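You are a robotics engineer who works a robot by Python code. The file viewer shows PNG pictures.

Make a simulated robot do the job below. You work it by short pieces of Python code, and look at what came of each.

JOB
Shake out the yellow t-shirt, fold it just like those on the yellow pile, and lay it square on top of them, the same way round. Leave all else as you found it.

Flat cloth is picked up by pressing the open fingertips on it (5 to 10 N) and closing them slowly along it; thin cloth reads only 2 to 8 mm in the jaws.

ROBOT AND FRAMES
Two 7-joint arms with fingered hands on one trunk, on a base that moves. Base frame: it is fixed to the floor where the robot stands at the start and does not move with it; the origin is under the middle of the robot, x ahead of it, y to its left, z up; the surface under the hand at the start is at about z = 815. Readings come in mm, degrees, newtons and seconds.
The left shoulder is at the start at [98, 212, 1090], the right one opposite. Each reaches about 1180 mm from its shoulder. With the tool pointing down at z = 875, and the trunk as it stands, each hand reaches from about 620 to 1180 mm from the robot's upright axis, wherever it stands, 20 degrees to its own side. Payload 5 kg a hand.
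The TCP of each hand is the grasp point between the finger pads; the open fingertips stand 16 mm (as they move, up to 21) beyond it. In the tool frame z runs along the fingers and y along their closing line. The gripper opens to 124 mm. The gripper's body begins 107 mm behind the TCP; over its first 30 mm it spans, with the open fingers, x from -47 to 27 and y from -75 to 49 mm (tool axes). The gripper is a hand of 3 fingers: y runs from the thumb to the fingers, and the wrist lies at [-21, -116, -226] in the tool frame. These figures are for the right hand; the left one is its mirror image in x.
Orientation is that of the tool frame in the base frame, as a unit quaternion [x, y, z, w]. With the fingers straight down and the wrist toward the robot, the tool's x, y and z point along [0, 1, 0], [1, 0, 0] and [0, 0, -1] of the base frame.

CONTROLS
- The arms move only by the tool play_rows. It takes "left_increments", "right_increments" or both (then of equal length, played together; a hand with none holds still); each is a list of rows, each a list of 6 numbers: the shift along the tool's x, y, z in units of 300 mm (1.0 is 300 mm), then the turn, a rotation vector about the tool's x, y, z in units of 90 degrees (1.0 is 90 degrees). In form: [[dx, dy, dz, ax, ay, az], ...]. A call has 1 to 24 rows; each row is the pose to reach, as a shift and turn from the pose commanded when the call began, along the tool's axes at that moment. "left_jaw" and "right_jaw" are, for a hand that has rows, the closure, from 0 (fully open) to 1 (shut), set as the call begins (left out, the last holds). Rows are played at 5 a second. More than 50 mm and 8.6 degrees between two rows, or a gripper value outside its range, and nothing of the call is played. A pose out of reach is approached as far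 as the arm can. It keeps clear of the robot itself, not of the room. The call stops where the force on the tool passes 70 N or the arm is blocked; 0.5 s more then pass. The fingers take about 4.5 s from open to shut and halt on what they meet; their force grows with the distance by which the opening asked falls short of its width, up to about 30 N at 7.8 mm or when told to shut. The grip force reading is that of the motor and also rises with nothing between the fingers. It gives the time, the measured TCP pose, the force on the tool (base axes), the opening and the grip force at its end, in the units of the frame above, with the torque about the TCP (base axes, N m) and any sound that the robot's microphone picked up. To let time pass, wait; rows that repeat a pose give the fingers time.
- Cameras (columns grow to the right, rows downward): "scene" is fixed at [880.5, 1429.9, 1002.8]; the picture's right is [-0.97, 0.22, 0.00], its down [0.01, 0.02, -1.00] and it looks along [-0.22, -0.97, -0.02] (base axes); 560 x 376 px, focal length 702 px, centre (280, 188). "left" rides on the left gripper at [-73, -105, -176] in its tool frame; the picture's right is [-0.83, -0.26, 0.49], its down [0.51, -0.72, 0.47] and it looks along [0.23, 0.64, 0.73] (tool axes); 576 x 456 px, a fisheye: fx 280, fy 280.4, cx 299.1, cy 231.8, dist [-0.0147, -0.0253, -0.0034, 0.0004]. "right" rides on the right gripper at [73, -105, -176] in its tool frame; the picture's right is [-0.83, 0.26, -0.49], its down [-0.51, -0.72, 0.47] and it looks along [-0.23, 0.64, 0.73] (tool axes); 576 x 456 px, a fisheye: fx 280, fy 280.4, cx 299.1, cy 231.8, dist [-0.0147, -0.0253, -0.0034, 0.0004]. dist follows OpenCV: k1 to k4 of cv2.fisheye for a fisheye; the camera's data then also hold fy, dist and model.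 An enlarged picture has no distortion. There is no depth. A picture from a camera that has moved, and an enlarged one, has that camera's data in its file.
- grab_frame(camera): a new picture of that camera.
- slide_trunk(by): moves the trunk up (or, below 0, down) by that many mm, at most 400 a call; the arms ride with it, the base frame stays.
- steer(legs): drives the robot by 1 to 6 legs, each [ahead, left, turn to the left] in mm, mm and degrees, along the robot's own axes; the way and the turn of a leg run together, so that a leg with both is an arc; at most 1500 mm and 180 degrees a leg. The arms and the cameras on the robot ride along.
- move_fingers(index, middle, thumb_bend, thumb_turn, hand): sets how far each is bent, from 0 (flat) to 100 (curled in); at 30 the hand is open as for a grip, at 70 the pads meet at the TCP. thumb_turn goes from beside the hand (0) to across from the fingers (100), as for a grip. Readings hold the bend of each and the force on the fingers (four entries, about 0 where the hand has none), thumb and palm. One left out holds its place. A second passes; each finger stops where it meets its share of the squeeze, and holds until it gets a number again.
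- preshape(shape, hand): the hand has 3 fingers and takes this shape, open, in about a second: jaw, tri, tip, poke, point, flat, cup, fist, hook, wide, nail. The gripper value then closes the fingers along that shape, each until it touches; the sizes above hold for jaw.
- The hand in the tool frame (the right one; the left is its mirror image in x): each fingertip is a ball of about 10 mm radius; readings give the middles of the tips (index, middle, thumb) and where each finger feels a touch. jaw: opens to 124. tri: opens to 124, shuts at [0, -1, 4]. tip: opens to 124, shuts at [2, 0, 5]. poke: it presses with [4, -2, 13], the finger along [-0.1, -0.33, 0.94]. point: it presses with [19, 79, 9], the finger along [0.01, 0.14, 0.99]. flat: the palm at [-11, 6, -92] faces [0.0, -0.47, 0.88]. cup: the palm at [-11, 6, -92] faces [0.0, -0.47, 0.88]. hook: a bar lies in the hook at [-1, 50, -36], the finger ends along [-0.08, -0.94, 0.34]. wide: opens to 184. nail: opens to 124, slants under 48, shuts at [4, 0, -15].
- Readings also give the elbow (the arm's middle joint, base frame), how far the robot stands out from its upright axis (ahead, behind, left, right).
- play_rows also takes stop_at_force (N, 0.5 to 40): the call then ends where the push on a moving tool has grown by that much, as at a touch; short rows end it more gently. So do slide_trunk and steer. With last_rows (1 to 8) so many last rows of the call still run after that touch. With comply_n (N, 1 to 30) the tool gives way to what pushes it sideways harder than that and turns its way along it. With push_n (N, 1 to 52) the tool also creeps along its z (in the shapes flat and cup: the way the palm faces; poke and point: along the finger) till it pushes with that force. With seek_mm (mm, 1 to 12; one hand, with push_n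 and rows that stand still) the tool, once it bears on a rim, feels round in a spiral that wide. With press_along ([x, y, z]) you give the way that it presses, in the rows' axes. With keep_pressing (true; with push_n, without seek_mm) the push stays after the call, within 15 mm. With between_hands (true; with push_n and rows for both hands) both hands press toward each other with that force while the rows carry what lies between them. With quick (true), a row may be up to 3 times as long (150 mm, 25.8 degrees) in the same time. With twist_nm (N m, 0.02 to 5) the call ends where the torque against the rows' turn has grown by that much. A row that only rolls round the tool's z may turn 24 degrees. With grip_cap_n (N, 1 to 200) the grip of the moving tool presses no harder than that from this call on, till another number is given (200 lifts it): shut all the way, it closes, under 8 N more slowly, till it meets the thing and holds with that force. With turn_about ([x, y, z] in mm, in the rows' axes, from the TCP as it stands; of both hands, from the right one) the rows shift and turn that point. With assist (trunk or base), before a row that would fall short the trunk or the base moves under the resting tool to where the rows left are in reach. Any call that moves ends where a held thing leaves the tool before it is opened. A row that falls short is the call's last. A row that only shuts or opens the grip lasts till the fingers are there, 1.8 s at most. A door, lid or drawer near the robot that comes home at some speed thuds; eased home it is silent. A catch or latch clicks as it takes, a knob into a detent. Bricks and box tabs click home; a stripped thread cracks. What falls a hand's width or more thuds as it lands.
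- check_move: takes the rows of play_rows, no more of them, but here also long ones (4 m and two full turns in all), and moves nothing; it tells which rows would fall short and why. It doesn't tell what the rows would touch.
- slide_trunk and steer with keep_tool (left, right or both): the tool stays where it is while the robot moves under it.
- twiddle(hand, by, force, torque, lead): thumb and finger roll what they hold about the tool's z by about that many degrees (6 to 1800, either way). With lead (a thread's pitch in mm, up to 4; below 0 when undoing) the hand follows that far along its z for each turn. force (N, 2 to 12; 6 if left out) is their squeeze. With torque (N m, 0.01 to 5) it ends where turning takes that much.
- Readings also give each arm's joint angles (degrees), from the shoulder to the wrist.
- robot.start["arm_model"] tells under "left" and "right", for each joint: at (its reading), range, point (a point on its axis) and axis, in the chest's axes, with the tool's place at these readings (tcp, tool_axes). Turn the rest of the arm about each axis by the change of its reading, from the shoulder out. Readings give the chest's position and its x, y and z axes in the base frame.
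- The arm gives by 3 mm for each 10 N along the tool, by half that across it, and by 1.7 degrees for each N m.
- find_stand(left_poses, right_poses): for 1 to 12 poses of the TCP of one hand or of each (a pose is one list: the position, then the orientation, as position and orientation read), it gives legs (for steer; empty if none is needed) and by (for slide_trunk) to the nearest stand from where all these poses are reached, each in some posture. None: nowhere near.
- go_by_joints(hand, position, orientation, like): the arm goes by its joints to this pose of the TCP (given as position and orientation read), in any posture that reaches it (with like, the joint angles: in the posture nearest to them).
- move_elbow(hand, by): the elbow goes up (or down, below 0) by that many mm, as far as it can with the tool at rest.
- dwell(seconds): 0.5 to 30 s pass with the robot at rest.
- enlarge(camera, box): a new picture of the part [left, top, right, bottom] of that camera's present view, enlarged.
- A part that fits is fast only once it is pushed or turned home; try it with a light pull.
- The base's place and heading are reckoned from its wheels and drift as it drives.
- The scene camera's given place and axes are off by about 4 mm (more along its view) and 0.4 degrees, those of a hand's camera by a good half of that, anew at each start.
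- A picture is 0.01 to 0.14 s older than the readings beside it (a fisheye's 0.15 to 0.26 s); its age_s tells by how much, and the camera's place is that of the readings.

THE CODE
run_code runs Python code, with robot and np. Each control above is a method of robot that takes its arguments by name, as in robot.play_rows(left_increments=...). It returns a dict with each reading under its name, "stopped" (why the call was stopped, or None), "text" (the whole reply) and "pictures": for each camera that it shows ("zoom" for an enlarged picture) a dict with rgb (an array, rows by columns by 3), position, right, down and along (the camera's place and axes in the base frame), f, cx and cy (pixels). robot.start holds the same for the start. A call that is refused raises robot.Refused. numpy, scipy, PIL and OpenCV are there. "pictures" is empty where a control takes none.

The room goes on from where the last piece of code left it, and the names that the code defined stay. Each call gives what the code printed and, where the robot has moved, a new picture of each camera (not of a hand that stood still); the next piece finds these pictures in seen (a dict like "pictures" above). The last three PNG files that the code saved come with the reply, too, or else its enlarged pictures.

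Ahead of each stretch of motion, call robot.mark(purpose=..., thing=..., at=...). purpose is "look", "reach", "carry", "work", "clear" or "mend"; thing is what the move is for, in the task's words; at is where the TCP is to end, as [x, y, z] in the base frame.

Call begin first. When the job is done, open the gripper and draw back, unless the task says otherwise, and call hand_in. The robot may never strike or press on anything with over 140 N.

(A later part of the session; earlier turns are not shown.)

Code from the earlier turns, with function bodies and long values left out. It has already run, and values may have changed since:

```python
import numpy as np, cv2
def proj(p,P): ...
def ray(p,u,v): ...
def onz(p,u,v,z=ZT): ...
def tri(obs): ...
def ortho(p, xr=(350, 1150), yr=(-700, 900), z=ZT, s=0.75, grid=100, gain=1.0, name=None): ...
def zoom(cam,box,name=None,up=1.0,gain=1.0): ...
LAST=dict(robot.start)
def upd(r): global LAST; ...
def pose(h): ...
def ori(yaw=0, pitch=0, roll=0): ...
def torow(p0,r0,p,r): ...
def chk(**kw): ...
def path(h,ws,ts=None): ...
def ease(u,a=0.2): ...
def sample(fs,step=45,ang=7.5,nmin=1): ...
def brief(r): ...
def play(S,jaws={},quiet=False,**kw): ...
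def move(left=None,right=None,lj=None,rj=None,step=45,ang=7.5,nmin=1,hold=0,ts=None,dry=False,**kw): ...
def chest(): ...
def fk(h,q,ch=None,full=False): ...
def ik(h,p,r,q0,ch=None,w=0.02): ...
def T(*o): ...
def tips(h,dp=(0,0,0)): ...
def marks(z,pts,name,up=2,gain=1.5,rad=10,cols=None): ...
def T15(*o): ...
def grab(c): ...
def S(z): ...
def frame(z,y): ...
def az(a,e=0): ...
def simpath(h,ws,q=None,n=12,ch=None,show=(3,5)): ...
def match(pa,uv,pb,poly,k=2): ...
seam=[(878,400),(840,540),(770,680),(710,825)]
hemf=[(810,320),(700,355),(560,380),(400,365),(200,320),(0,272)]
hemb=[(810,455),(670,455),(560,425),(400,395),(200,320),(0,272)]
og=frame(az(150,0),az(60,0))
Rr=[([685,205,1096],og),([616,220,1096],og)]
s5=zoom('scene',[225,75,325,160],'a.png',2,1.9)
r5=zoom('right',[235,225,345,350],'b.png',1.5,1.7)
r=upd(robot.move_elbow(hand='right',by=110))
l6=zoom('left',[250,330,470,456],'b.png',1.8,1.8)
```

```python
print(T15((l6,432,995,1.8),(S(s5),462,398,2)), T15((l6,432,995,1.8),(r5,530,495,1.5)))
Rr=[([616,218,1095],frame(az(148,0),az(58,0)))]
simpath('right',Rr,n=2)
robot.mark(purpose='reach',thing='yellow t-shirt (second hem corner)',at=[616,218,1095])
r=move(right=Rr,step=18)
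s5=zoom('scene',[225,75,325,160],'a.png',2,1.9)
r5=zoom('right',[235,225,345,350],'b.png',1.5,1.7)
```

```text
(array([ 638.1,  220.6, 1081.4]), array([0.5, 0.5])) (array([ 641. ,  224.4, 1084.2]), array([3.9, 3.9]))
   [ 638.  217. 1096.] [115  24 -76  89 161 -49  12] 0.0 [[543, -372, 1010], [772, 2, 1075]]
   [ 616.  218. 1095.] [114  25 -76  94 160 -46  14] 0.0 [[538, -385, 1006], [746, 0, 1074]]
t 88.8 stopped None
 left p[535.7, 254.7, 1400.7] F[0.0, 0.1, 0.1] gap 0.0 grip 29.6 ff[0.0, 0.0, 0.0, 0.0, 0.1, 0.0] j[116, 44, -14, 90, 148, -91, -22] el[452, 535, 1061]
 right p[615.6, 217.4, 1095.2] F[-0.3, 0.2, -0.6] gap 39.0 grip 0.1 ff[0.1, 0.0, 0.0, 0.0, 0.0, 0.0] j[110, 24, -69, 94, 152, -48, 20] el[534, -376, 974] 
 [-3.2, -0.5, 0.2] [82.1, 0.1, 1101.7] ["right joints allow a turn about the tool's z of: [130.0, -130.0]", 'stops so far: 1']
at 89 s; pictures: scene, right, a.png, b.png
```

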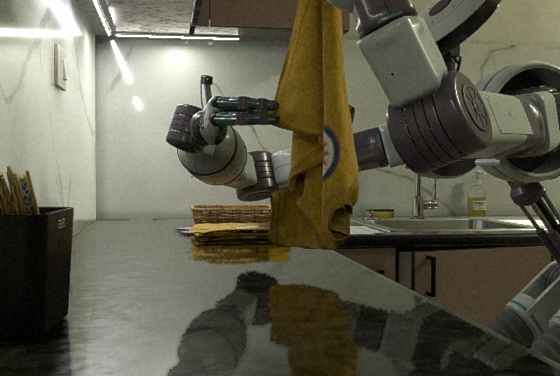

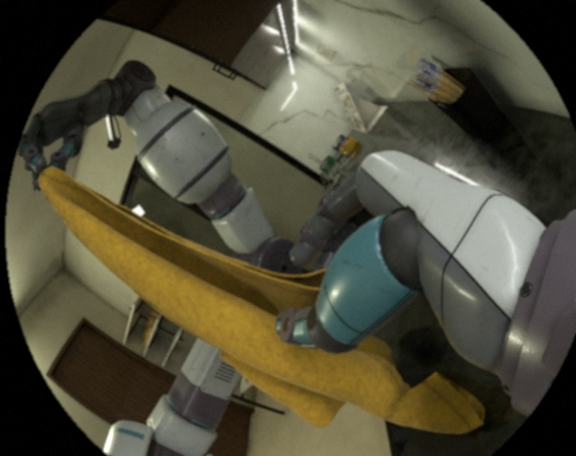

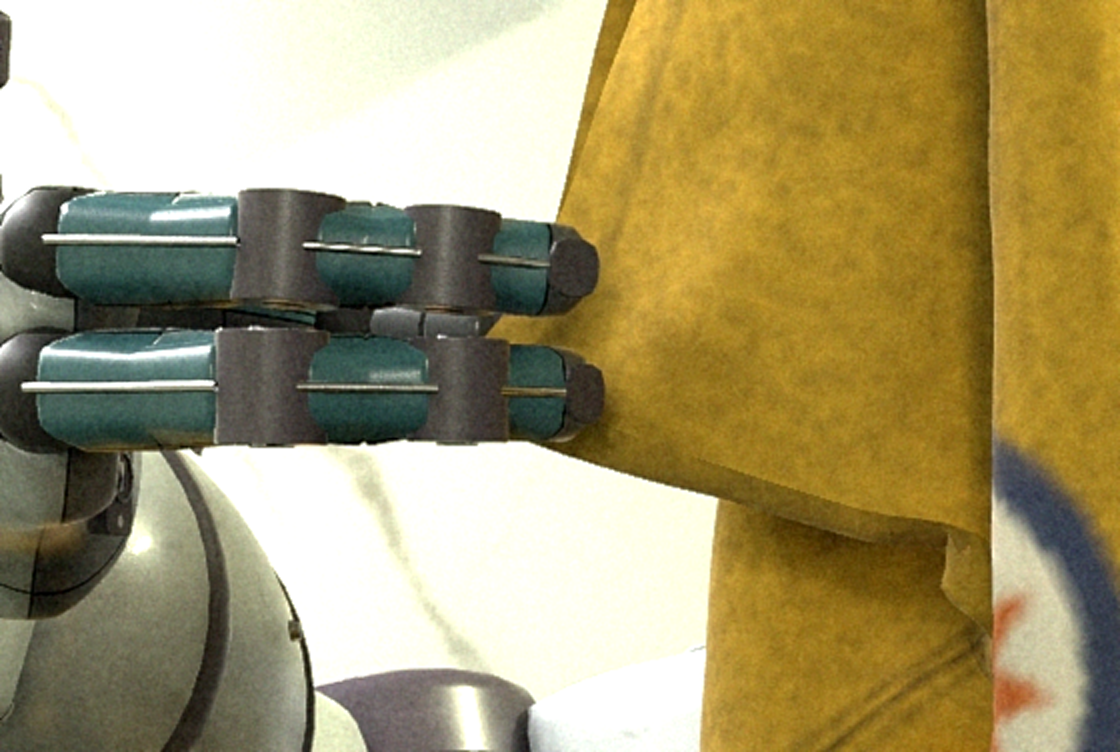

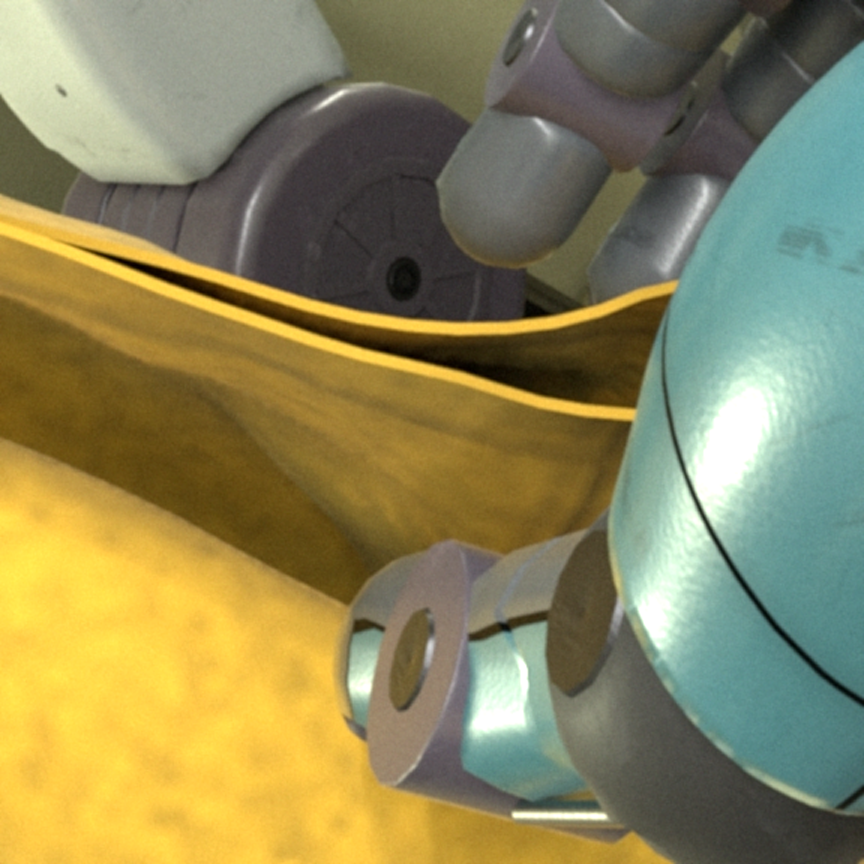

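```python
p,o=pose('right')
r=move(right=[([612,219,1095],o)],rj=1.0,nmin=4,hold=5);print(LAST['right_fingertips'])
r5=zoom('right',[235,225,345,350],'b.png',1.2,1.7)
L=[([530,275,1385],ori(-95,48)),([520,298,1350],ori(-80,45))]
Rr=[([590,110,1210],frame(az(110,-20),az(40,35))),([520,-12,1350],ori(45,45))]
fl,fr=path('left',L,[.5,1]),path('right',Rr,[.5,1])
print([int(np.linalg.norm(fl(t)[0]-fr(t)[0])) for t in np.linspace(0,1,11)])
simpath('right',Rr,n=8);simpath('left',L,n=2)
move(L,Rr,ts=[.5,1],dry=True)
```

```text
t 93.0 stopped None
 left p[535.7, 254.7, 1400.6] F[0.0, 0.1, 0.1] gap 0.0 grip 30.0 ff[0.0, 0.1, 0.0, 0.1, 0.0, 0.0] j[116, 44, -14, 90, 148, -91, -22] el[452, 535, 1061]
 right p[612.4, 219.5, 1094.6] F[-0.4, 0.1, -0.3] gap 0.0 grip 30.5 ff[0.0, 0.1, 0.0, 0.0, 0.1, 0.0] j[106, 22, -64, 94, 145, -49, 25] el[529, -365, 945] 
 [-3.2, -0.5, 0.2] [82.3, -0.0, 1101.0] ["right joints allow a turn about the tool's z of: [130.0, -130.0]", 'stops so far: 1']
[[8.2, 7.3, 5.5], [-13.3, 3.6, 5.8], [1.2, -8.3, 4.6]]
[317, 299, 281, 266, 254, 247, 246, 251, 263, 282, 310]
   [ 610.  190. 1124.] [107  28 -62 102 139 -42  23] 0.0 [[517, -409, 962], [712, -42, 1116]]
   [ 604.  161. 1155.] [108  33 -59 109 131 -35  23] 0.0 [[500, -450, 977], [675, -83, 1153]]
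   [ 596.  132. 1186.] [109  39 -56 116 121 -28  25] 0.0 [[479, -488, 992], [634, -119, 1183]]
   [ 588.  103. 1218.] [115  45 -59 121 111 -21  30] 0.0 [[453, -531, 1038], [591, -151, 1218]]
   [ 576.   74. 1250.] [124  51 -60 126  94 -26  46] 0.0 [[426, -562, 1098], [542, -176, 1282]]
   [ 560.   45. 1283.] [131  53 -57 129  84 -36  53] 0.0 [[408, -576, 1133], [485, -191, 1339]]
   [ 541.   17. 1316.] [138  54 -55 132  79 -48  55] 0.0 [[390, -583, 1172], [425, -198, 1388]]
   [ 520.  -12. 1350.] [147  55 -54 133  77 -58  54] 0.0 [[371, -586, 1215], [364, -198, 1428]]
   [ 529.  278. 1382.] [110  51 -10  97 142 -85 -19] 0.0 [[400, 582, 1041], [564, 521, 1448]]
   [ 520.  298. 1350.] [102  56  -1 105 133 -82 -14] 0.0 [[356, 609, 1014], [499, 539, 1428]]
20 rows: every row is in reach
left fingertips at the last pose, as now bent (base frame): [[511.0, 289.0, 1349.0], [535.0, 297.0, 1349.0], [520.0, 303.0, 1340.0]]
right fingertips at the last pose, as now bent (base frame): [[521.0, 0.0, 1351.0], [534.0, -17.0, 1349.0], [517.0, -14.0, 1340.0]]
at 95 s; pictures: scene, right, b.png
```

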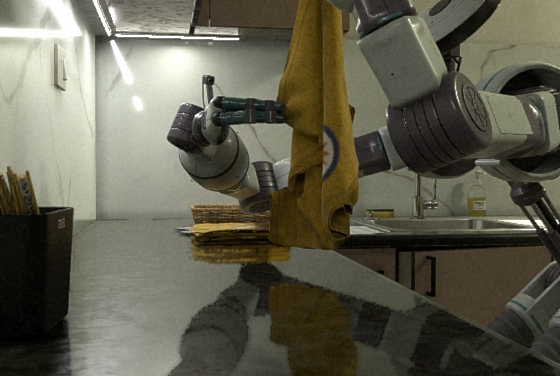

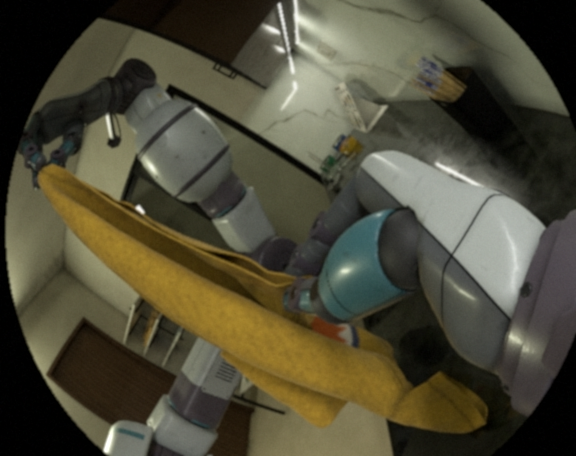

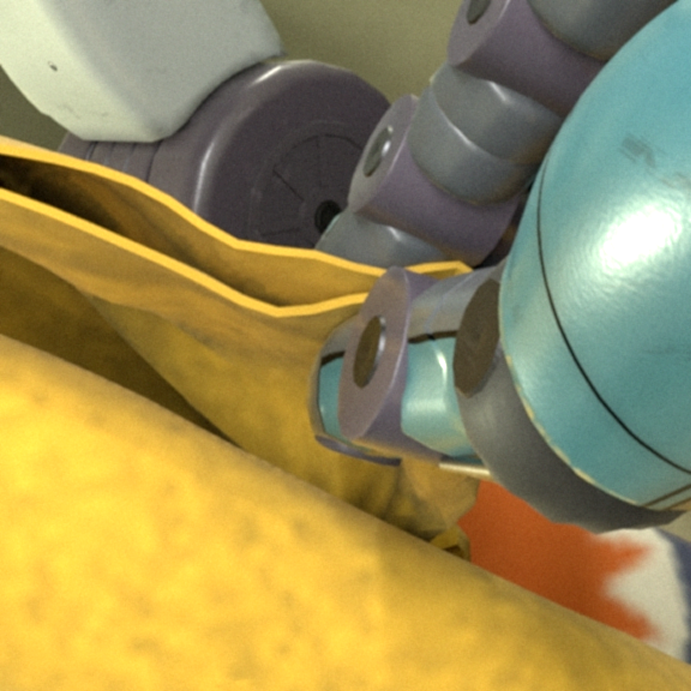

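```python
L=[([535,275,1385],ori(-95,45)),([530,298,1345],ori(-80,35))]
Rr=[([600,110,1230],frame(az(120,-30),az(30,15))),([530,-12,1345],ori(32,25))]
simpath('right',Rr,n=6)
robot.mark(purpose='work',thing='yellow t-shirt (spread the hem)',at=[530,-12,1345])
r=move(L,Rr,ts=[.5,1],hold=3)
```

```text
[ 610.  170. 1159.] [111  30 -59 104 129 -46  38] 0.0 [[518, -426, 999], [699, -67, 1184]]
   [ 603.  125. 1214.] [117  36 -54 111 112 -47  51] 0.0 [[499, -472, 1047], [640, -119, 1275]]
   [ 593.   85. 1256.] [122  38 -48 115 100 -59  58] 0.0 [[492, -486, 1086], [581, -148, 1357]]
   [ 578.   49. 1293.] [132  41 -49 117  95 -68  58] 0.0 [[475, -502, 1155], [517, -157, 1429]]
   [ 556.   16. 1324.] [140  40 -48 120  89 -81  58] 0.0 [[464, -500, 1204], [445, -152, 1478]]
   [ 530.  -12. 1345.] [149  40 -50 124  84 -90  56] 0.0 [[442, -501, 1259], [371, -136, 1500]]
t 99.7 stopped None
 left p[529.5, 298.4, 1345.0] F[0.1, 0.1, 0.1] gap 0.0 grip 29.9 ff[0.1, 0.1, 0.1, 0.0, 0.0, 0.1] j[112, 60, -14, 102, 135, -87, -16] el[345, 622, 1065]
 right p[529.6, -12.5, 1344.9] F[-0.3, 0.1, -0.7] gap 0.0 grip 29.9 ff[0.1, 0.1, 0.1, 0.0, 0.1, 0.1] j[153, 43, -55, 124, 86, -86, 56] el[420, -516, 1274] 
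 [-3.2, -0.5, 0.2] [82.0, -0.1, 1101.9] ["left joints allow a turn about the tool's z of: [70.0, -130.0]", "right joints allow a turn about the tool's z of: [60.0, -160.0]", 'stops so far: 1']
at 100 s; pictures: scene, right, left
```

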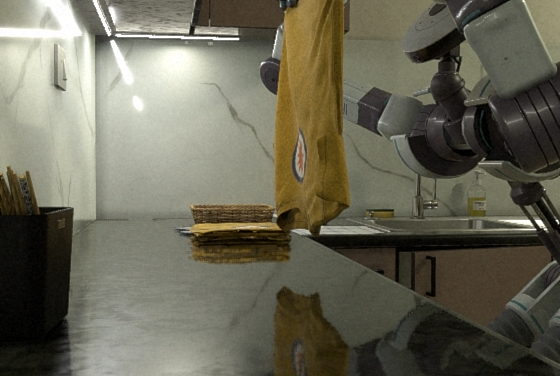

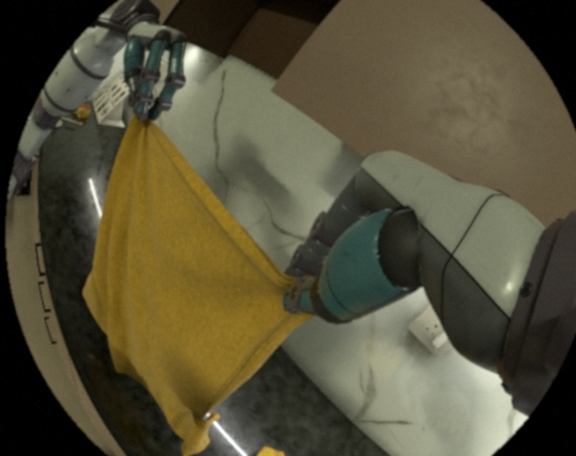

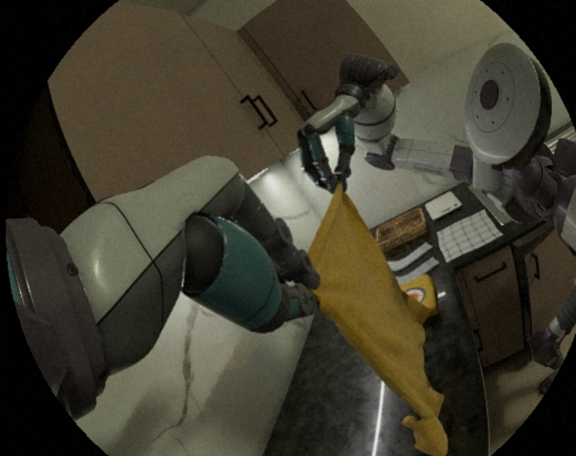

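```python
r5=zoom('right',[75,100,330,456],'a.png',2,1.5)
l6=zoom('left',[290,170,470,456],'b.png',2,1.8)
s5=zoom('scene',[230,0,390,250],'c.png',2,1.8)
```

```text
at 103 s; pictures: a.png, b.png, c.png
```

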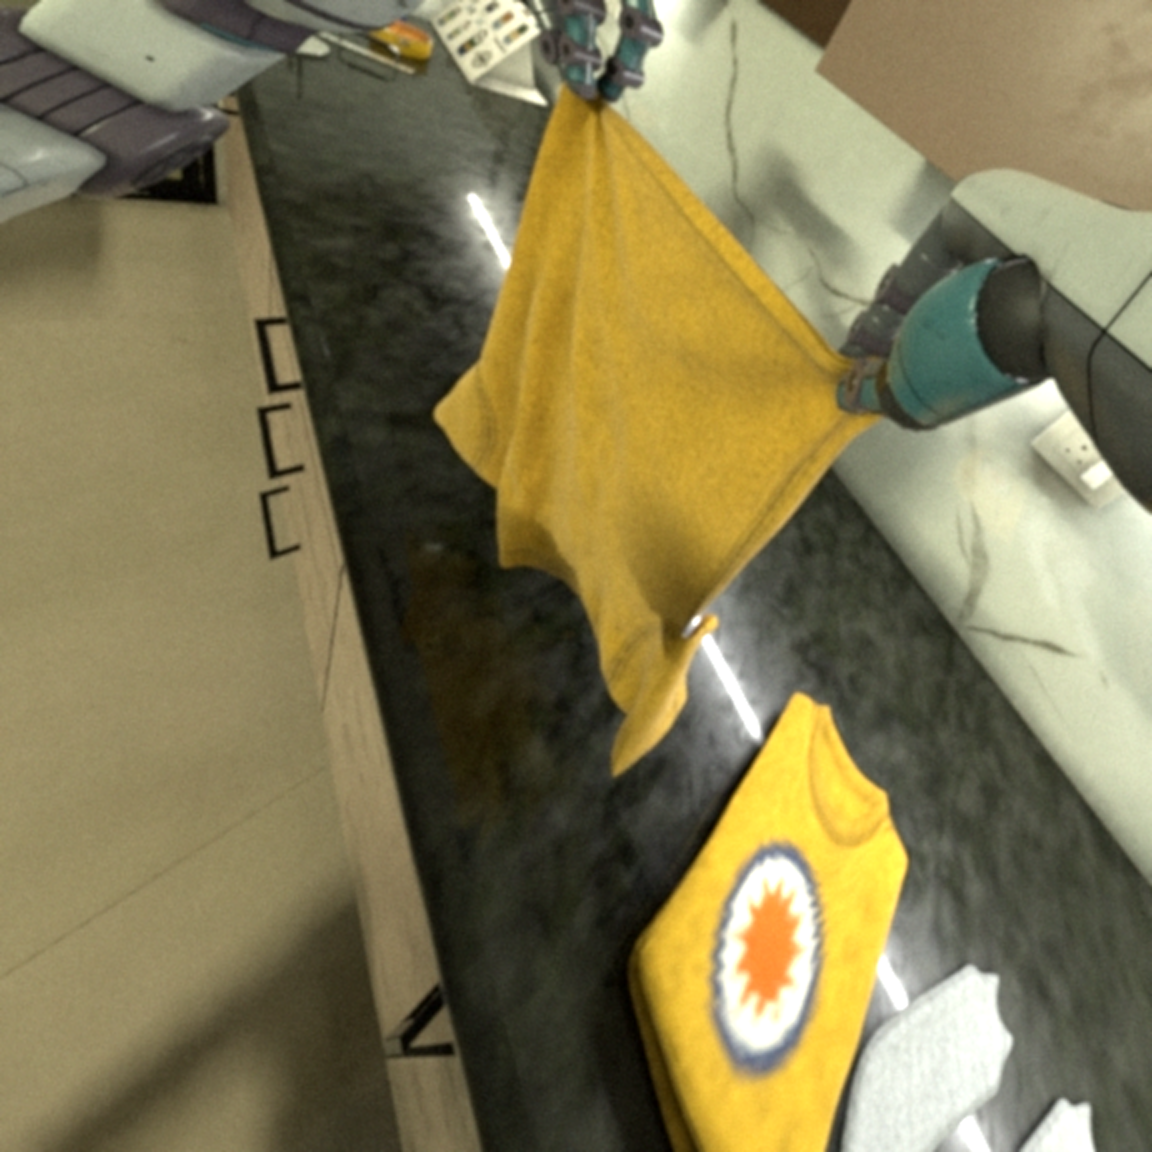

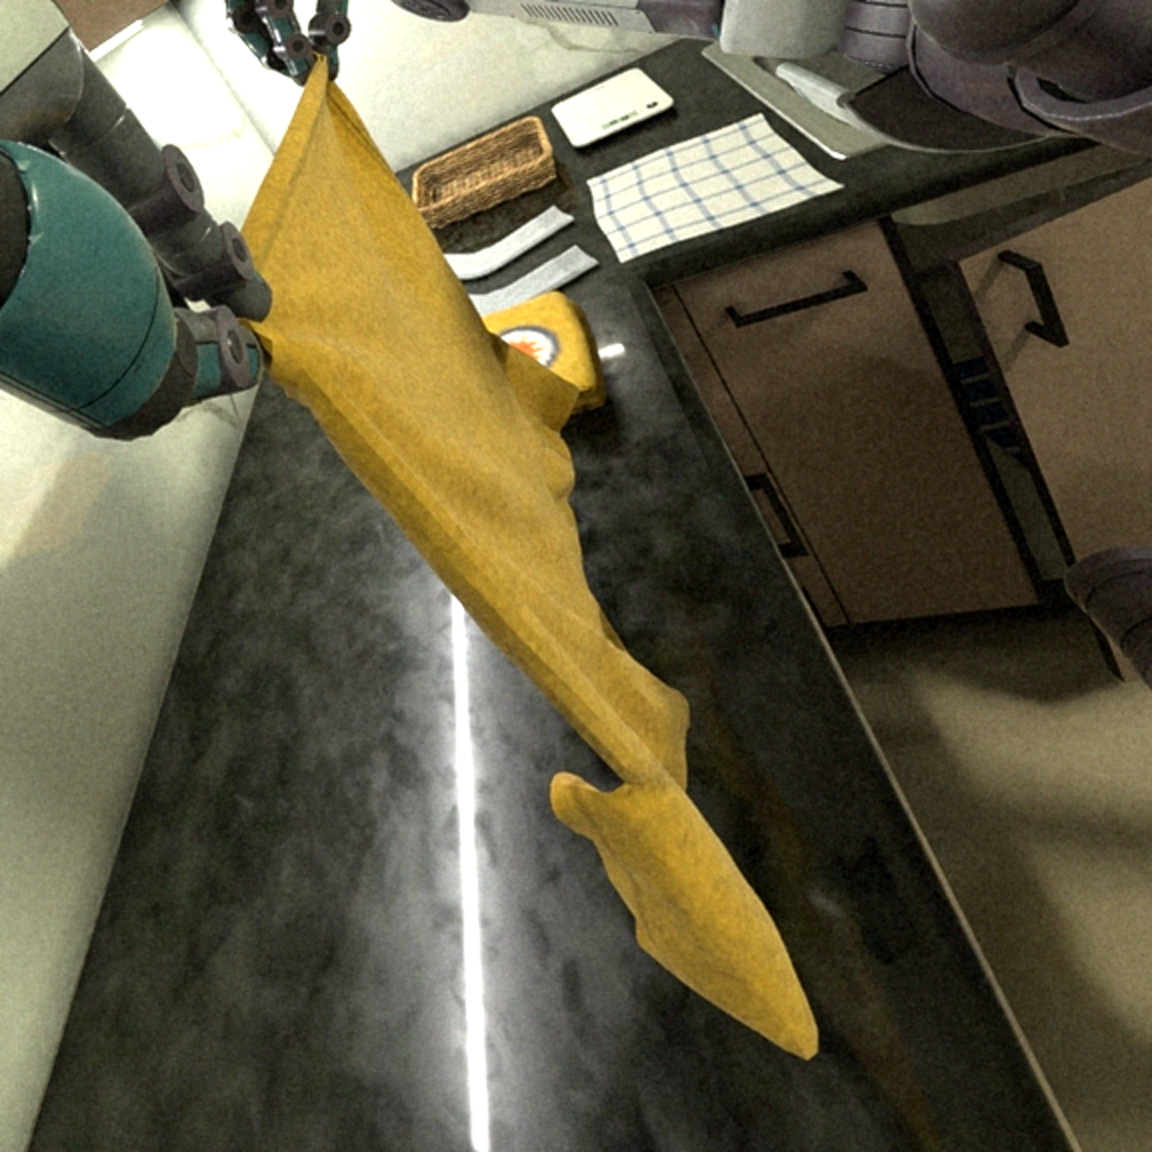

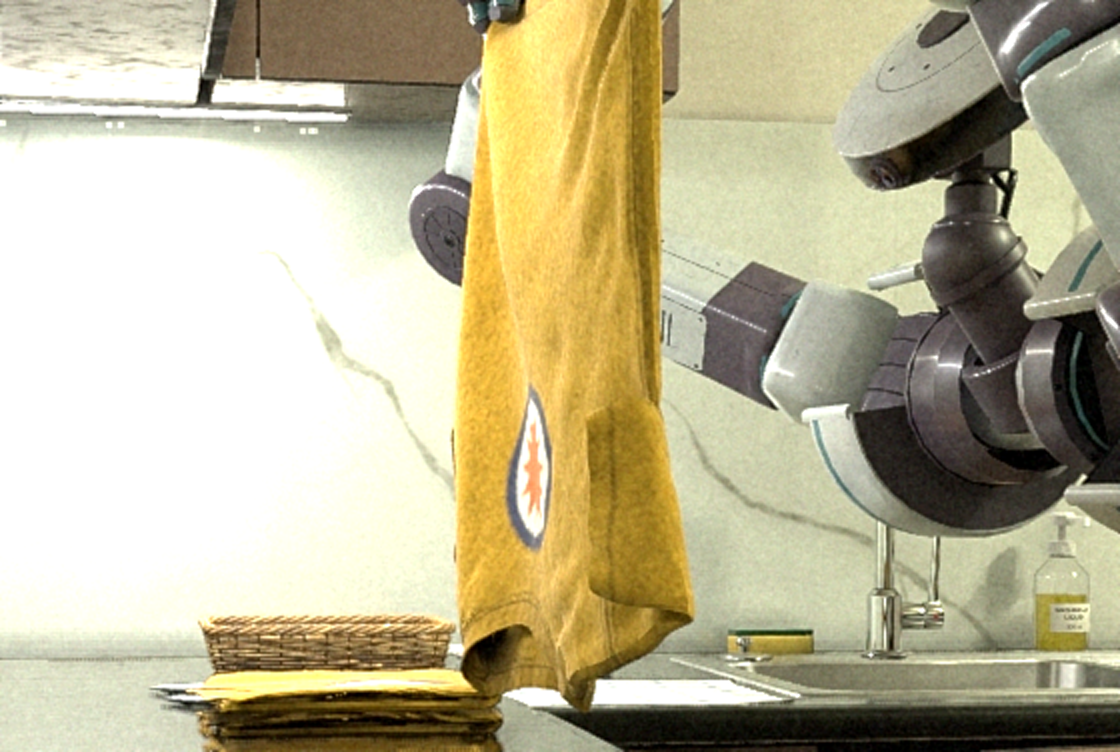

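```python
pl,ol=pose('left');pr,orr=pose('right')
pl=np.array([530,300,1345.]);pr=np.array([530,-14,1345.])
d=np.array([30,0,65.]);seq=[1,1,0,0,1,1,0,0,1,1,0,0,0,0,0]
SS={'left':[(pl+d*k,ol) for k in seq],'right':[(pr+d*k,orr) for k in seq]}
print(chk(**{h:s[:3] for h,s in SS.items()}).split('\n')[0])
robot.mark(purpose='work',thing='yellow t-shirt (shake out)',at=list(pr))
r=play(SS,quick=True)
print(LAST['left_fingertips'],LAST['right_fingertips'])
r5=zoom('right',[75,100,330,456],'a.png',1.5,1.5)
l6=zoom('left',[290,170,470,456],'b.png',1.5,1.8)
```

```text
every row is in reach
t 107.1 stopped None
 left p[530.5, 299.3, 1345.6] F[0.2, -0.2, 0.3] gap 0.0 grip 30.0 ff[0.1, 0.0, 0.1, 0.0, 0.1, 0.1] j[112, 60, -15, 101, 135, -87, -16] el[345, 623, 1066]
 right p[530.7, -14.5, 1345.0] F[-0.4, 0.4, -0.6] gap 0.0 grip 30.4 ff[0.0, 0.1, 0.0, 0.0, 0.0, 0.0] j[150, 41, -51, 124, 85, -89, 56] el[435, -506, 1262] 
 [-3.2, -0.5, 0.2] [82.3, -0.2, 1101.5] ["left joints allow a turn about the tool's z of: [70.0, -130.0]", "right joints allow a turn about the tool's z of: [60.0, -160.0]", 'stops so far: 1']
[[-9.7, 4.7, 6.7], [15.3, 2.1, 3.2], [0.3, -11.3, 3.7]] [[6.9, 8.1, 6.1], [-15.7, 2.2, 3.9], [-0.1, -9.3, 5.1]]
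at 108 s; pictures: scene, a.png, b.png
```

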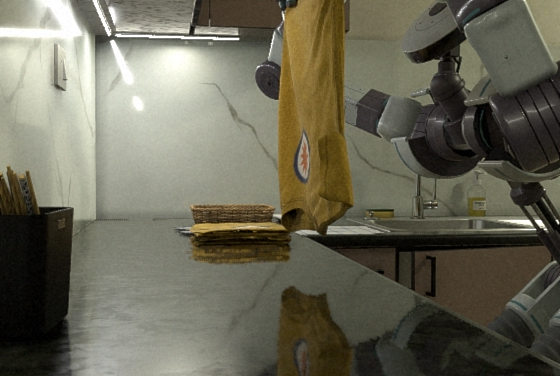

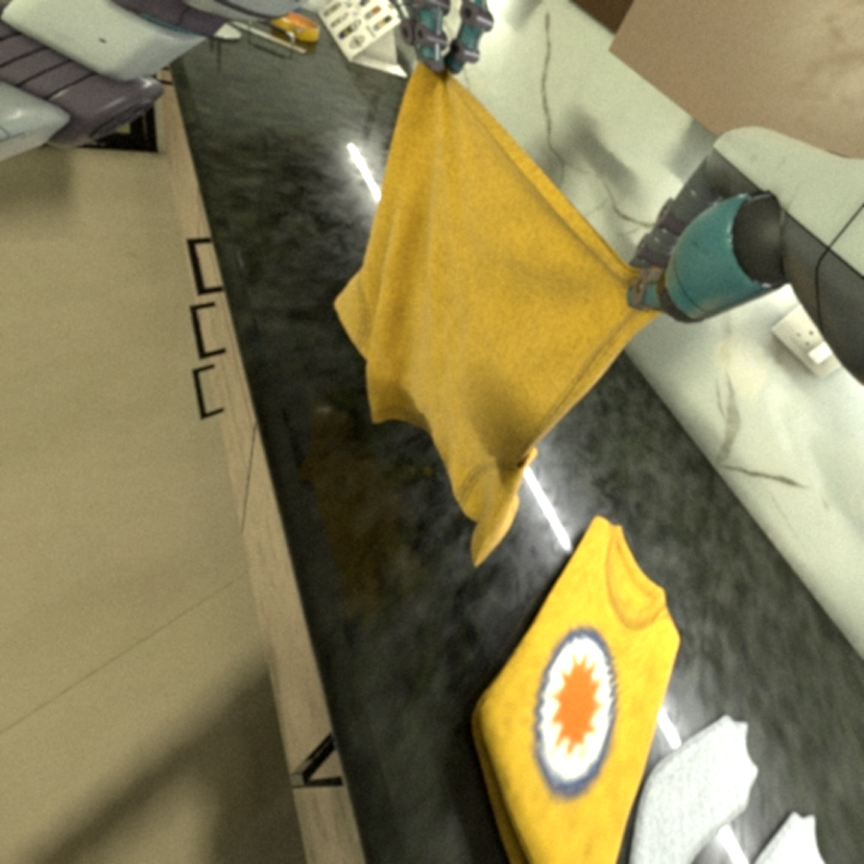

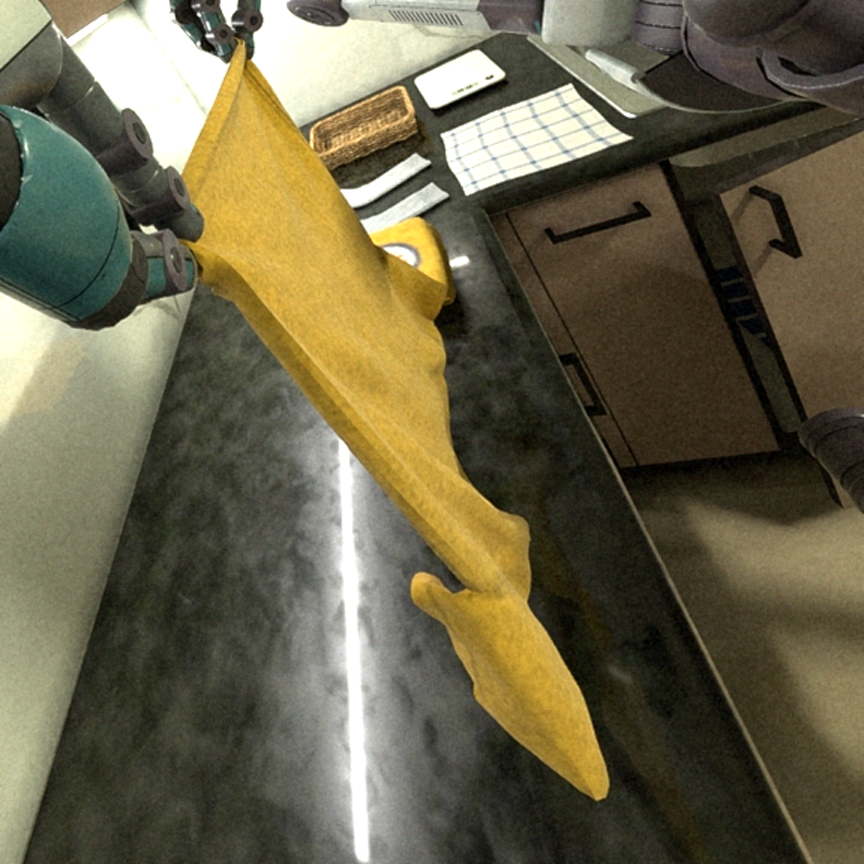

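```python
s5=zoom('scene',[260,170,380,250],'c.png',2,1.8)
for uv in [(232,330),(256,425),(300,620),(358,850)]: print('edge R',np.round(onz(r5,uv[0]/1.5,uv[1]/1.5)))
for uv in [(490,215),(620,465),(810,862)]: print('edge L',np.round(onz(l6,uv[0]/1.5,uv[1]/1.5)))
print('sleeve tipL',T15((l6,602,798,1.5),(r5,335,305,1.5)),'sleeve tipR',T15((l6,432,320,1.5),(r5,475,565,1.5)))
print('peakL',T15((l6,527,520,1.5),(r5,372,420,1.5)))
def both(x,z,ol,orr,yl=300,yr=-15,dl=6,dr=-6): return ([x+dl,yl,z],ol),([x+dr,yr,z],orr)
W=[both(420,1290,ori(-85,28),ori(60,22)),both(400,1150,ori(-88,20),ori(70,15)),both(520,1105,ori(-90,15),ori(50,10)),both(660,1010,ori(-90,8),ori(25,5)),both(760,880,ori(-92,0),ori(10,0)),both(832,836,ori(-95,0),ori(5,0))]
L=[w[0] for w in W];Rr=[w[1] for w in W]
simpath('right',Rr,n=12);simpath('left',L,n=12)
move(L,Rr,dry=True,ts=[.16,.34,.5,.68,.88,1])
```

```text
edge R [438. 398. 815.]
edge R [427. 241. 815.]
edge R [409.  13. 815.]
edge R [ 397. -167.  815.]
edge L [ 381. -361.  815.]
edge L [407.  66. 815.]
edge L [428. 297. 815.]
sleeve tipL (array([509.4, 314. , 933.2]), array([3.6, 3.6])) sleeve tipR (array([514.7, -80. , 908.5]), array([4.4, 4.4]))
peakL (array([499.6, 144.7, 888.3]), array([4.8, 4.8]))
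   [ 467.  -15. 1333.] [147  43 -45 128  94 -85  51] 0.0 [[431, -521, 1245], [339, -166, 1493]]
   [ 423.  -15. 1303.] [141  45 -39 132 102 -81  45] 0.0 [[434, -532, 1211], [331, -186, 1467]]
   [ 405.  -15. 1252.] [135  46 -37 136 105 -78  39] 0.0 [[438, -540, 1173], [339, -190, 1425]]
   [ 395.  -15. 1169.] [127  48 -39 143 104 -74  35] 0.0 [[434, -553, 1123], [350, -185, 1353]]
   [ 420.  -15. 1132.] [125  48 -43 144  98 -76  38] 0.0 [[435, -553, 1112], [364, -171, 1325]]
   [ 503.  -15. 1109.] [125  47 -51 138  88 -80  41] 0.0 [[446, -543, 1107], [424, -150, 1310]]
   [ 567.  -15. 1076.] [124  45 -57 134  78 -83  47] 0.0 [[458, -529, 1094], [471, -128, 1282]]
   [ 626.  -15. 1034.] [121  42 -62 129  68 -86  52] 0.0 [[473, -511, 1076], [518, -105, 1246]]
   [676. -15. 985.] [118  40 -65 124  60 -88  57] 0.0 [[485, -493, 1050], [562, -84, 1202]]
   [717. -15. 924.] [113  37 -68 119  54 -88  59] 0.0 [[492, -477, 1015], [604, -69, 1146]]
   [764. -15. 872.] [110  34 -69 112  49 -88  61] 0.0 [[499, -455, 987], [653, -55, 1098]]
   [826. -15. 836.] [109  31 -71 102  45 -84  60] 0.0 [[510, -430, 974], [712, -46, 1061]]
   [ 457.  300. 1320.] [107  65  -8 109 141 -88 -14] 0.0 [[303, 644, 1055], [451, 516, 1453]]
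   [ 422.  300. 1278.] [ 98  69  -2 115 144 -89 -16] 0.0 [[269, 657, 1040], [427, 507, 1426]]
   [ 410.  300. 1203.] [ 81  67  11 122 142 -92 -19] 0.0 [[250, 655, 987], [420, 496, 1365]]
   [ 407.  300. 1146.] [ 71  65  17 126 139 -94 -21] 0.0 [[236, 650, 953], [422, 486, 1319]]
   [ 466.  300. 1123.] [ 78  63   4 121 133 -96 -26] 0.0 [[266, 640, 955], [485, 477, 1304]]
   [ 539.  300. 1098.] [  85   57   -6  114  125 -101  -30] 0.0 [[319, 612, 946], [560, 468, 1288]]
   [ 598.  300. 1064.] [  87   53  -11  108  117 -104  -35] 0.0 [[351, 588, 933], [619, 459, 1261]]
   [ 651.  300. 1023.] [  89   49  -16  102  110 -105  -40] 0.0 [[373, 568, 924], [673, 449, 1228]]
   [696. 300. 974.] [  89   47  -20   96  104 -105  -47] 0.0 [[388, 551, 914], [718, 437, 1187]]
   [734. 300. 917.] [  89   44  -24   91   97 -105  -53] 0.0 [[399, 535, 903], [758, 425, 1137]]
   [779. 300. 870.] [  90   40  -26   83   90 -105  -60] 0.0 [[422, 506, 893], [806, 415, 1095]]
   [838. 300. 836.] [  95   35  -30   69   87 -105  -70] 0.0 [[458, 470, 906], [869, 414, 1061]]
29 rows: every row is in reach
left fingertips at the last pose, as now bent (base frame): [[827.0, 298.0, 829.0], [852.0, 298.0, 832.0], [839.0, 313.0, 831.0]]
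right fingertips at the last pose, as now bent (base frame): [[833.0, -5.0, 830.0], [829.0, -29.0, 832.0], [817.0, -14.0, 831.0]]
at 110 s; pictures: scene, c.png
```

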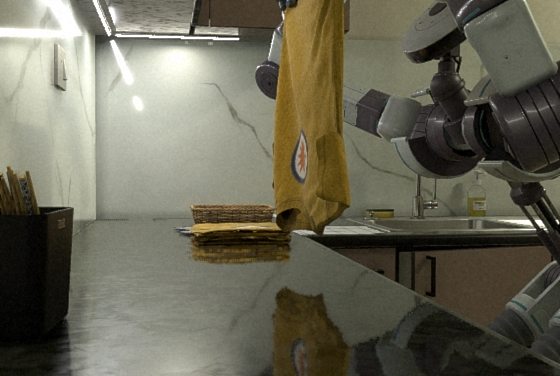

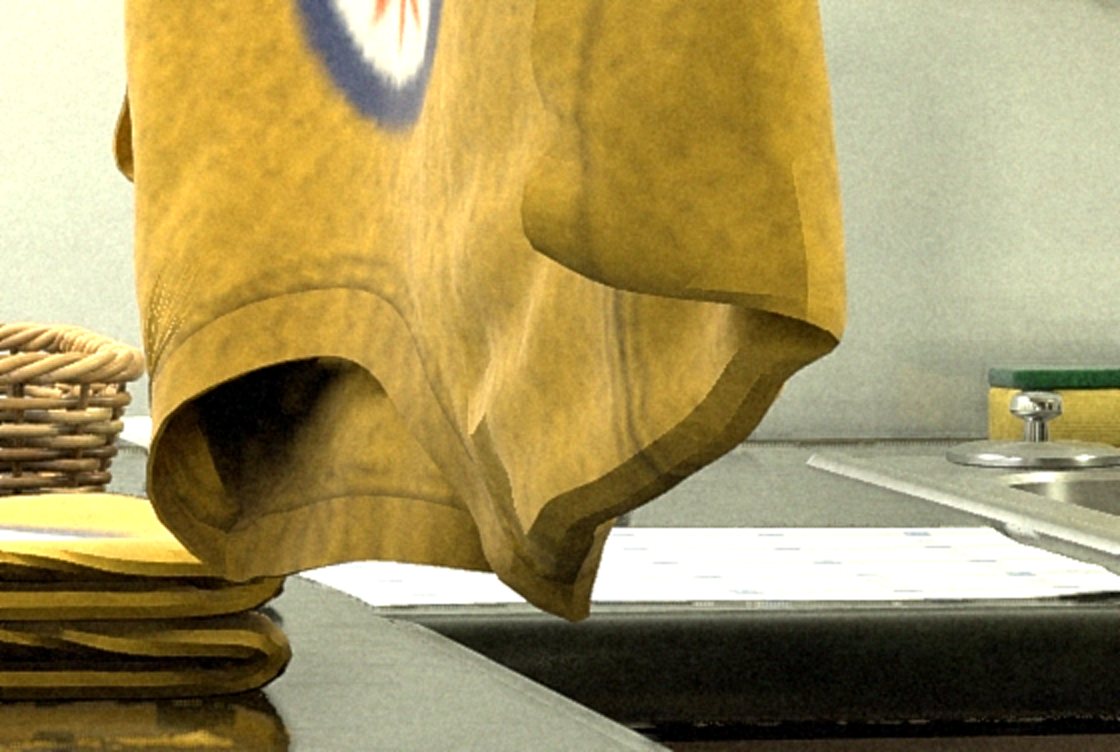

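```python
robot.mark(purpose='carry',thing='yellow t-shirt (lay it face down)',at=[826,-15,836])
r=upd(robot.slide_trunk(by=90,keep_tool='both'));brief(r);print(LAST['chest axes'])
W=[both(410,1320,ori(-85,28),ori(55,22),yl=320,yr=5),both(375,1150,ori(-88,20),ori(65,15),yl=320,yr=5),both(520,1105,ori(-90,15),ori(50,10)),both(660,1010,ori(-90,8),ori(25,5)),both(760,880,ori(-92,0),ori(10,0)),both(832,836,ori(-95,0),ori(5,0))]
L=[w[0] for w in W];Rr=[w[1] for w in W]
simpath('right',Rr,n=8);simpath('left',L,n=8)
move(L,Rr,dry=True,ts=[.16,.34,.5,.68,.88,1])
```

```text
t 112.3 stopped None
 left p[531.0, 299.9, 1344.1] F[0.1, -0.2, 0.0] gap 0.0 grip 29.8 ff[0.1, 0.0, 0.0, 0.0, 0.0, 0.0] j[92, 65, -10, 107, 136, -82, -25] el[283, 642, 1103]
 right p[530.7, -13.8, 1343.8] F[0.0, 0.9, -0.6] gap 0.0 grip 29.5 ff[0.0, 0.0, 0.1, 0.0, 0.0, 0.0] j[139, 45, -55, 132, 78, -84, 59] el[417, -532, 1302] 
 [-3.2, -0.5, 0.2] [66.7, 0.2, 1185.6] ['stops so far: 1']
[[0.8521, -0.0001, -0.5234], [0.0, 1.0, -0.0002], [0.5234, 0.0001, 0.8521]]
   [ 419.    4. 1328.] [137  46 -46 139  93 -77  53] 0.0 [[413, -540, 1292], [311, -158, 1492]]
   [ 381.    5. 1246.] [136  51 -53 144  99 -67  45] 13.6 [[391, -566, 1275], [319, -159, 1435]]
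   [ 373.    4. 1143.] [150  54 -84 144 102 -51  34] 52.2 [[354, -580, 1323], [373, -139, 1366]]
   [ 488.  -14. 1113.] [145  56 -90 143  81 -53  45] 0.0 [[356, -589, 1291], [410, -150, 1313]]
   [ 589.  -15. 1063.] [137  50 -92 134  68 -61  56] 0.0 [[407, -556, 1262], [488, -120, 1271]]
   [672. -15. 990.] [129  44 -94 125  58 -68  66] 0.0 [[452, -515, 1219], [558, -86, 1207]]
   [736. -15. 898.] [120  38 -95 114  51 -70  71] 0.0 [[482, -479, 1163], [625, -62, 1122]]
   [826. -15. 836.] [115  32 -95  98  48 -67  71] 0.0 [[506, -433, 1123], [712, -46, 1061]]
   [ 421.  320. 1324.] [ 79  69   8 116 143 -89 -21] 0.0 [[230, 660, 1088], [422, 531, 1466]]
   [ 389.  320. 1225.] [ 61  60  25 125 138 -97 -20] 0.0 [[224, 634, 996], [399, 517, 1386]]
   [ 392.  318. 1138.] [  49   57   28  130  132 -100  -27] 0.0 [[188, 622, 949], [408, 501, 1314]]
   [ 512.  300. 1110.] [  66   53    5  118  120 -102  -33] 0.0 [[274, 596, 959], [533, 472, 1296]]
   [ 608.  300. 1058.] [  72   47   -6  107  108 -106  -41] 0.0 [[327, 559, 949], [629, 457, 1257]]
   [687. 300. 986.] [  75   41  -12   97   96 -107  -51] 0.0 [[361, 521, 936], [709, 440, 1197]]
   [750. 300. 896.] [  77   37  -19   86   85 -106  -62] 0.0 [[383, 490, 924], [775, 420, 1119]]
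   [838. 300. 836.] [  85   30  -25   64   78 -103  -78] 0.0 [[441, 440, 951], [869, 414, 1061]]
35 rows: right hand would fall short: row 7, 8, 9, 10, 11 (row 7: joint 4 at its end (1 is at the shoulder); short by 10.0 mm and 1.0 degrees; another posture of the arm reaches the last pose; with assist the robot looks for a place from which the rows are in reach)
left fingertips at the last pose, as now bent (base frame): [[827.0, 297.0, 831.0], [853.0, 298.0, 834.0], [840.0, 312.0, 833.0]]
right fingertips at the last pose, as now bent (base frame): [[833.0, -6.0, 832.0], [829.0, -29.0, 833.0], [817.0, -14.0, 832.0]]
at 113 s; pictures: scene
```

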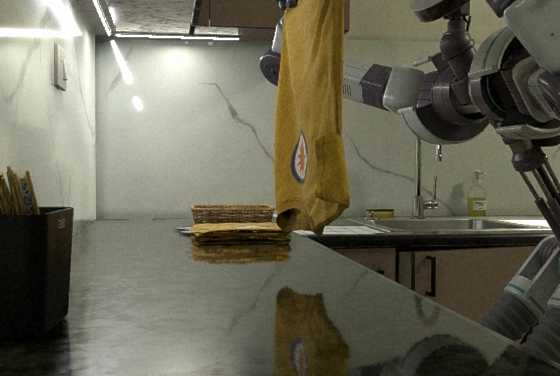

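```python
W=[both(400,1320,ori(-85,28),ori(70,25),yl=315,yr=1),both(380,1215,ori(-88,20),ori(88,22),yl=315,yr=1),both(412,1150,ori(-90,15),ori(88,18),yl=305,yr=-9)]
L=[w[0] for w in W];Rr=[w[1] for w in W]
simpath('right',Rr,n=6)
move(L,Rr,dry=True,ts=[.45,.78,1])
```

```text
[ 476.   -7. 1342.] [137  47 -49 135  87 -78  53] 0.0 [[410, -544, 1288], [344, -160, 1497]]
   [ 432.   -2. 1335.] [133  48 -44 137  95 -73  46] 0.0 [[409, -552, 1267], [333, -178, 1491]]
   [4.010e+02 1.000e+00 1.325e+03] [128  49 -40 138 102 -69  36] 0.0 [[413, -555, 1239], [339, -191, 1480]]
   [3.820e+02 1.000e+00 1.288e+03] [120  48 -37 139 109 -66  24] 0.0 [[418, -555, 1195], [360, -196, 1448]]
   [3.740e+02 1.000e+00 1.211e+03] [109  49 -38 142 111 -64  10] 0.0 [[413, -558, 1130], [389, -191, 1377]]
   [ 406.   -9. 1150.] [103  51 -41 142 107 -65   3] 0.0 [[397, -567, 1098], [421, -189, 1329]]
15 rows: every row is in reach
left fingertips at the last pose, as now bent (base frame): [[408.0, 299.0, 1146.0], [433.0, 302.0, 1149.0], [419.0, 315.0, 1144.0]]
right fingertips at the last pose, as now bent (base frame): [[399.0, 0.0, 1148.0], [422.0, -7.0, 1148.0], [406.0, -17.0, 1144.0]]
at 113 s; pictures: scene
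```

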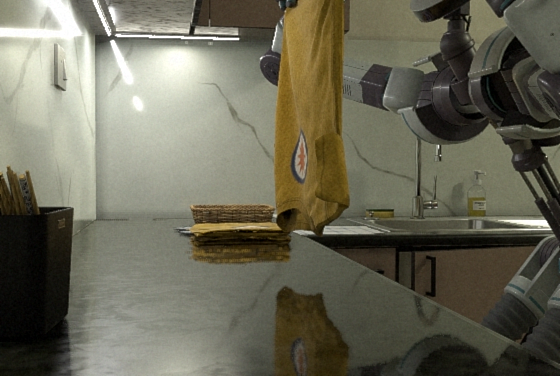

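```python
r=upd(robot.steer(legs=[[-90,70,0]]));brief(r)
W=[both(385,1305,ori(-85,28),ori(25,15),yl=360,yr=46),both(375,1150,ori(-88,25),ori(15,5),yl=340,yr=26)]
L=[w[0] for w in W];Rr=[w[1] for w in W]
simpath('right',Rr,n=4);simpath('left',L,n=4)
move(L,Rr,dry=True,ts=[.4,1])
```

```text
t 115.1 stopped None
 left p[441.8, 367.7, 1345.0] F[0.2, -0.4, 0.4] gap 0.0 grip 30.2 ff[0.1, 0.0, 0.0, 0.0, 0.0, 0.1] j[92, 65, -10, 107, 136, -82, -25] el[194, 711, 1104]
 right p[441.4, 53.8, 1344.4] F[0.2, 0.5, -0.3] gap 0.0 grip 30.4 ff[0.0, 0.1, 0.0, 0.0, 0.0, 0.0] j[139, 45, -55, 132, 78, -84, 59] el[327, -463, 1302] 
 [-89.4, 67.7, -0.3] [-22.6, 68.7, 1185.5] ['stops so far: 1']
   [ 385.   48. 1316.] [145  44 -57 136  86 -91  69] 0.0 [[321, -455, 1336], [236, -51, 1497]]
   [ 374.   41. 1274.] [144  44 -60 139  88 -94  75] 0.0 [[325, -452, 1334], [233, -41, 1469]]
   [ 370.   34. 1219.] [142  44 -63 143  86 -96  81] 0.0 [[332, -453, 1316], [237, -35, 1424]]
   [ 369.   26. 1150.] [144  45 -75 144  84 -92  85] 15.7 [[326, -457, 1321], [260, -22, 1376]]
   [ 394.  361. 1312.] [ 88  69  -8 113 140 -84 -26] 0.0 [[160, 726, 1109], [394, 573, 1453]]
   [ 386.  354. 1268.] [ 80  73  -7 117 142 -81 -32] 0.0 [[127, 737, 1108], [392, 561, 1416]]
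   [ 382.  347. 1214.] [ 68  75  -1 121 141 -78 -38] 0.0 [[97, 743, 1097], [393, 551, 1366]]
   [ 381.  340. 1150.] [ 55  73   6 124 137 -78 -41] 0.0 [[82, 738, 1062], [395, 541, 1305]]
9 rows: right hand would fall short: row 8, 9 (row 8: joint 4 at its end (1 is at the shoulder); short by 30.0 mm and 2.0 degrees; the last pose is in reach with the trunk moved by -50.0 mm; with assist the robot looks for a place from which the rows are in reach)
left fingertips at the last pose, as now bent (base frame): [[371.0, 333.0, 1147.0], [396.0, 338.0, 1148.0], [381.0, 349.0, 1142.0]]
right fingertips at the last pose, as now bent (base frame): [[375.0, 35.0, 1145.0], [375.0, 11.0, 1147.0], [360.0, 24.0, 1145.0]]
at 116 s; pictures: scene, right, left
```

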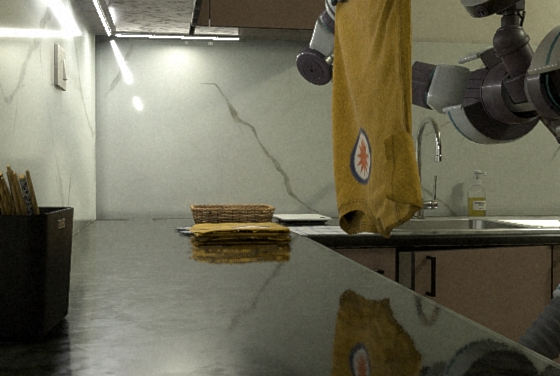

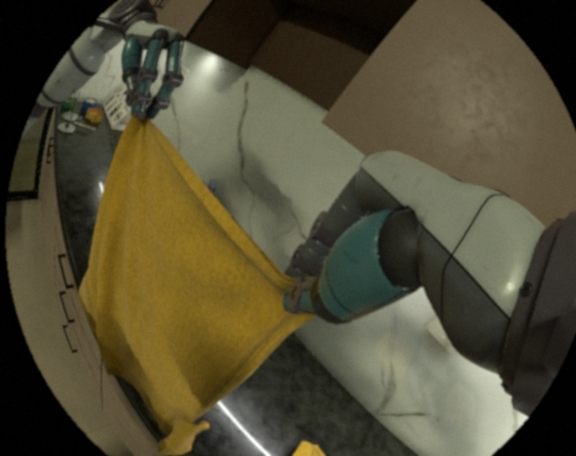

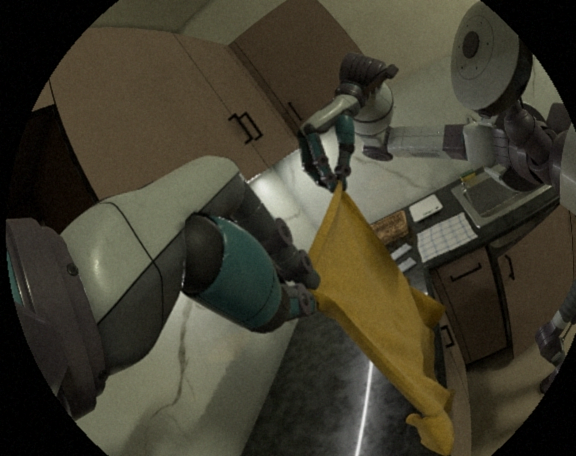

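```python
W=[both(392,1305,ori(-85,30),ori(25,12),yl=358,yr=44),both(388,1225,ori(-88,28),ori(20,2),yl=345,yr=31),both(425,1150,ori(-90,24),ori(18,0),yl=330,yr=16)]
L=[w[0] for w in W];Rr=[w[1] for w in W]
move(L,Rr,dry=True,ts=[.33,.66,1])
r=move(L,Rr,ts=[.33,.66,1],step=28)
r5=zoom('right',[20,100,330,456],'a.png',1.6,1.5)
l6=zoom('left',[290,170,520,456],'b.png',1.6,1.8)
```

```text
8 rows: every row is in reach
left fingertips at the last pose, as now bent (base frame): [[421.0, 323.0, 1147.0], [446.0, 327.0, 1148.0], [432.0, 339.0, 1142.0]]
right fingertips at the last pose, as now bent (base frame): [[424.0, 25.0, 1144.0], [425.0, 2.0, 1146.0], [410.0, 13.0, 1145.0]]
t 122.9 stopped None
 left p[430.7, 330.1, 1150.3] F[-0.1, -0.3, -0.1] gap 0.0 grip 30.2 ff[0.0, 0.0, 0.0, 0.1, 0.0, 0.1] j[71, 65, -8, 118, 131, -83, -39] el[156, 711, 1036]
 right p[418.7, 15.8, 1150.2] F[-0.2, 0.7, -0.2] gap 0.0 grip 30.2 ff[0.0, 0.0, 0.0, 0.0, 0.0, 0.1] j[133, 46, -68, 139, 82, -94, 73] el[338, -466, 1257] 
 [-89.4, 67.7, -0.3] [-23.0, 68.9, 1185.3] ["left joints allow a turn about the tool's z of: [140.0, -240.0]", "right joints allow a turn about the tool's z of: [100.0, -240.0]", 'stops so far: 1']
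at 124 s; pictures: scene, right, left, a.png, b.png
```

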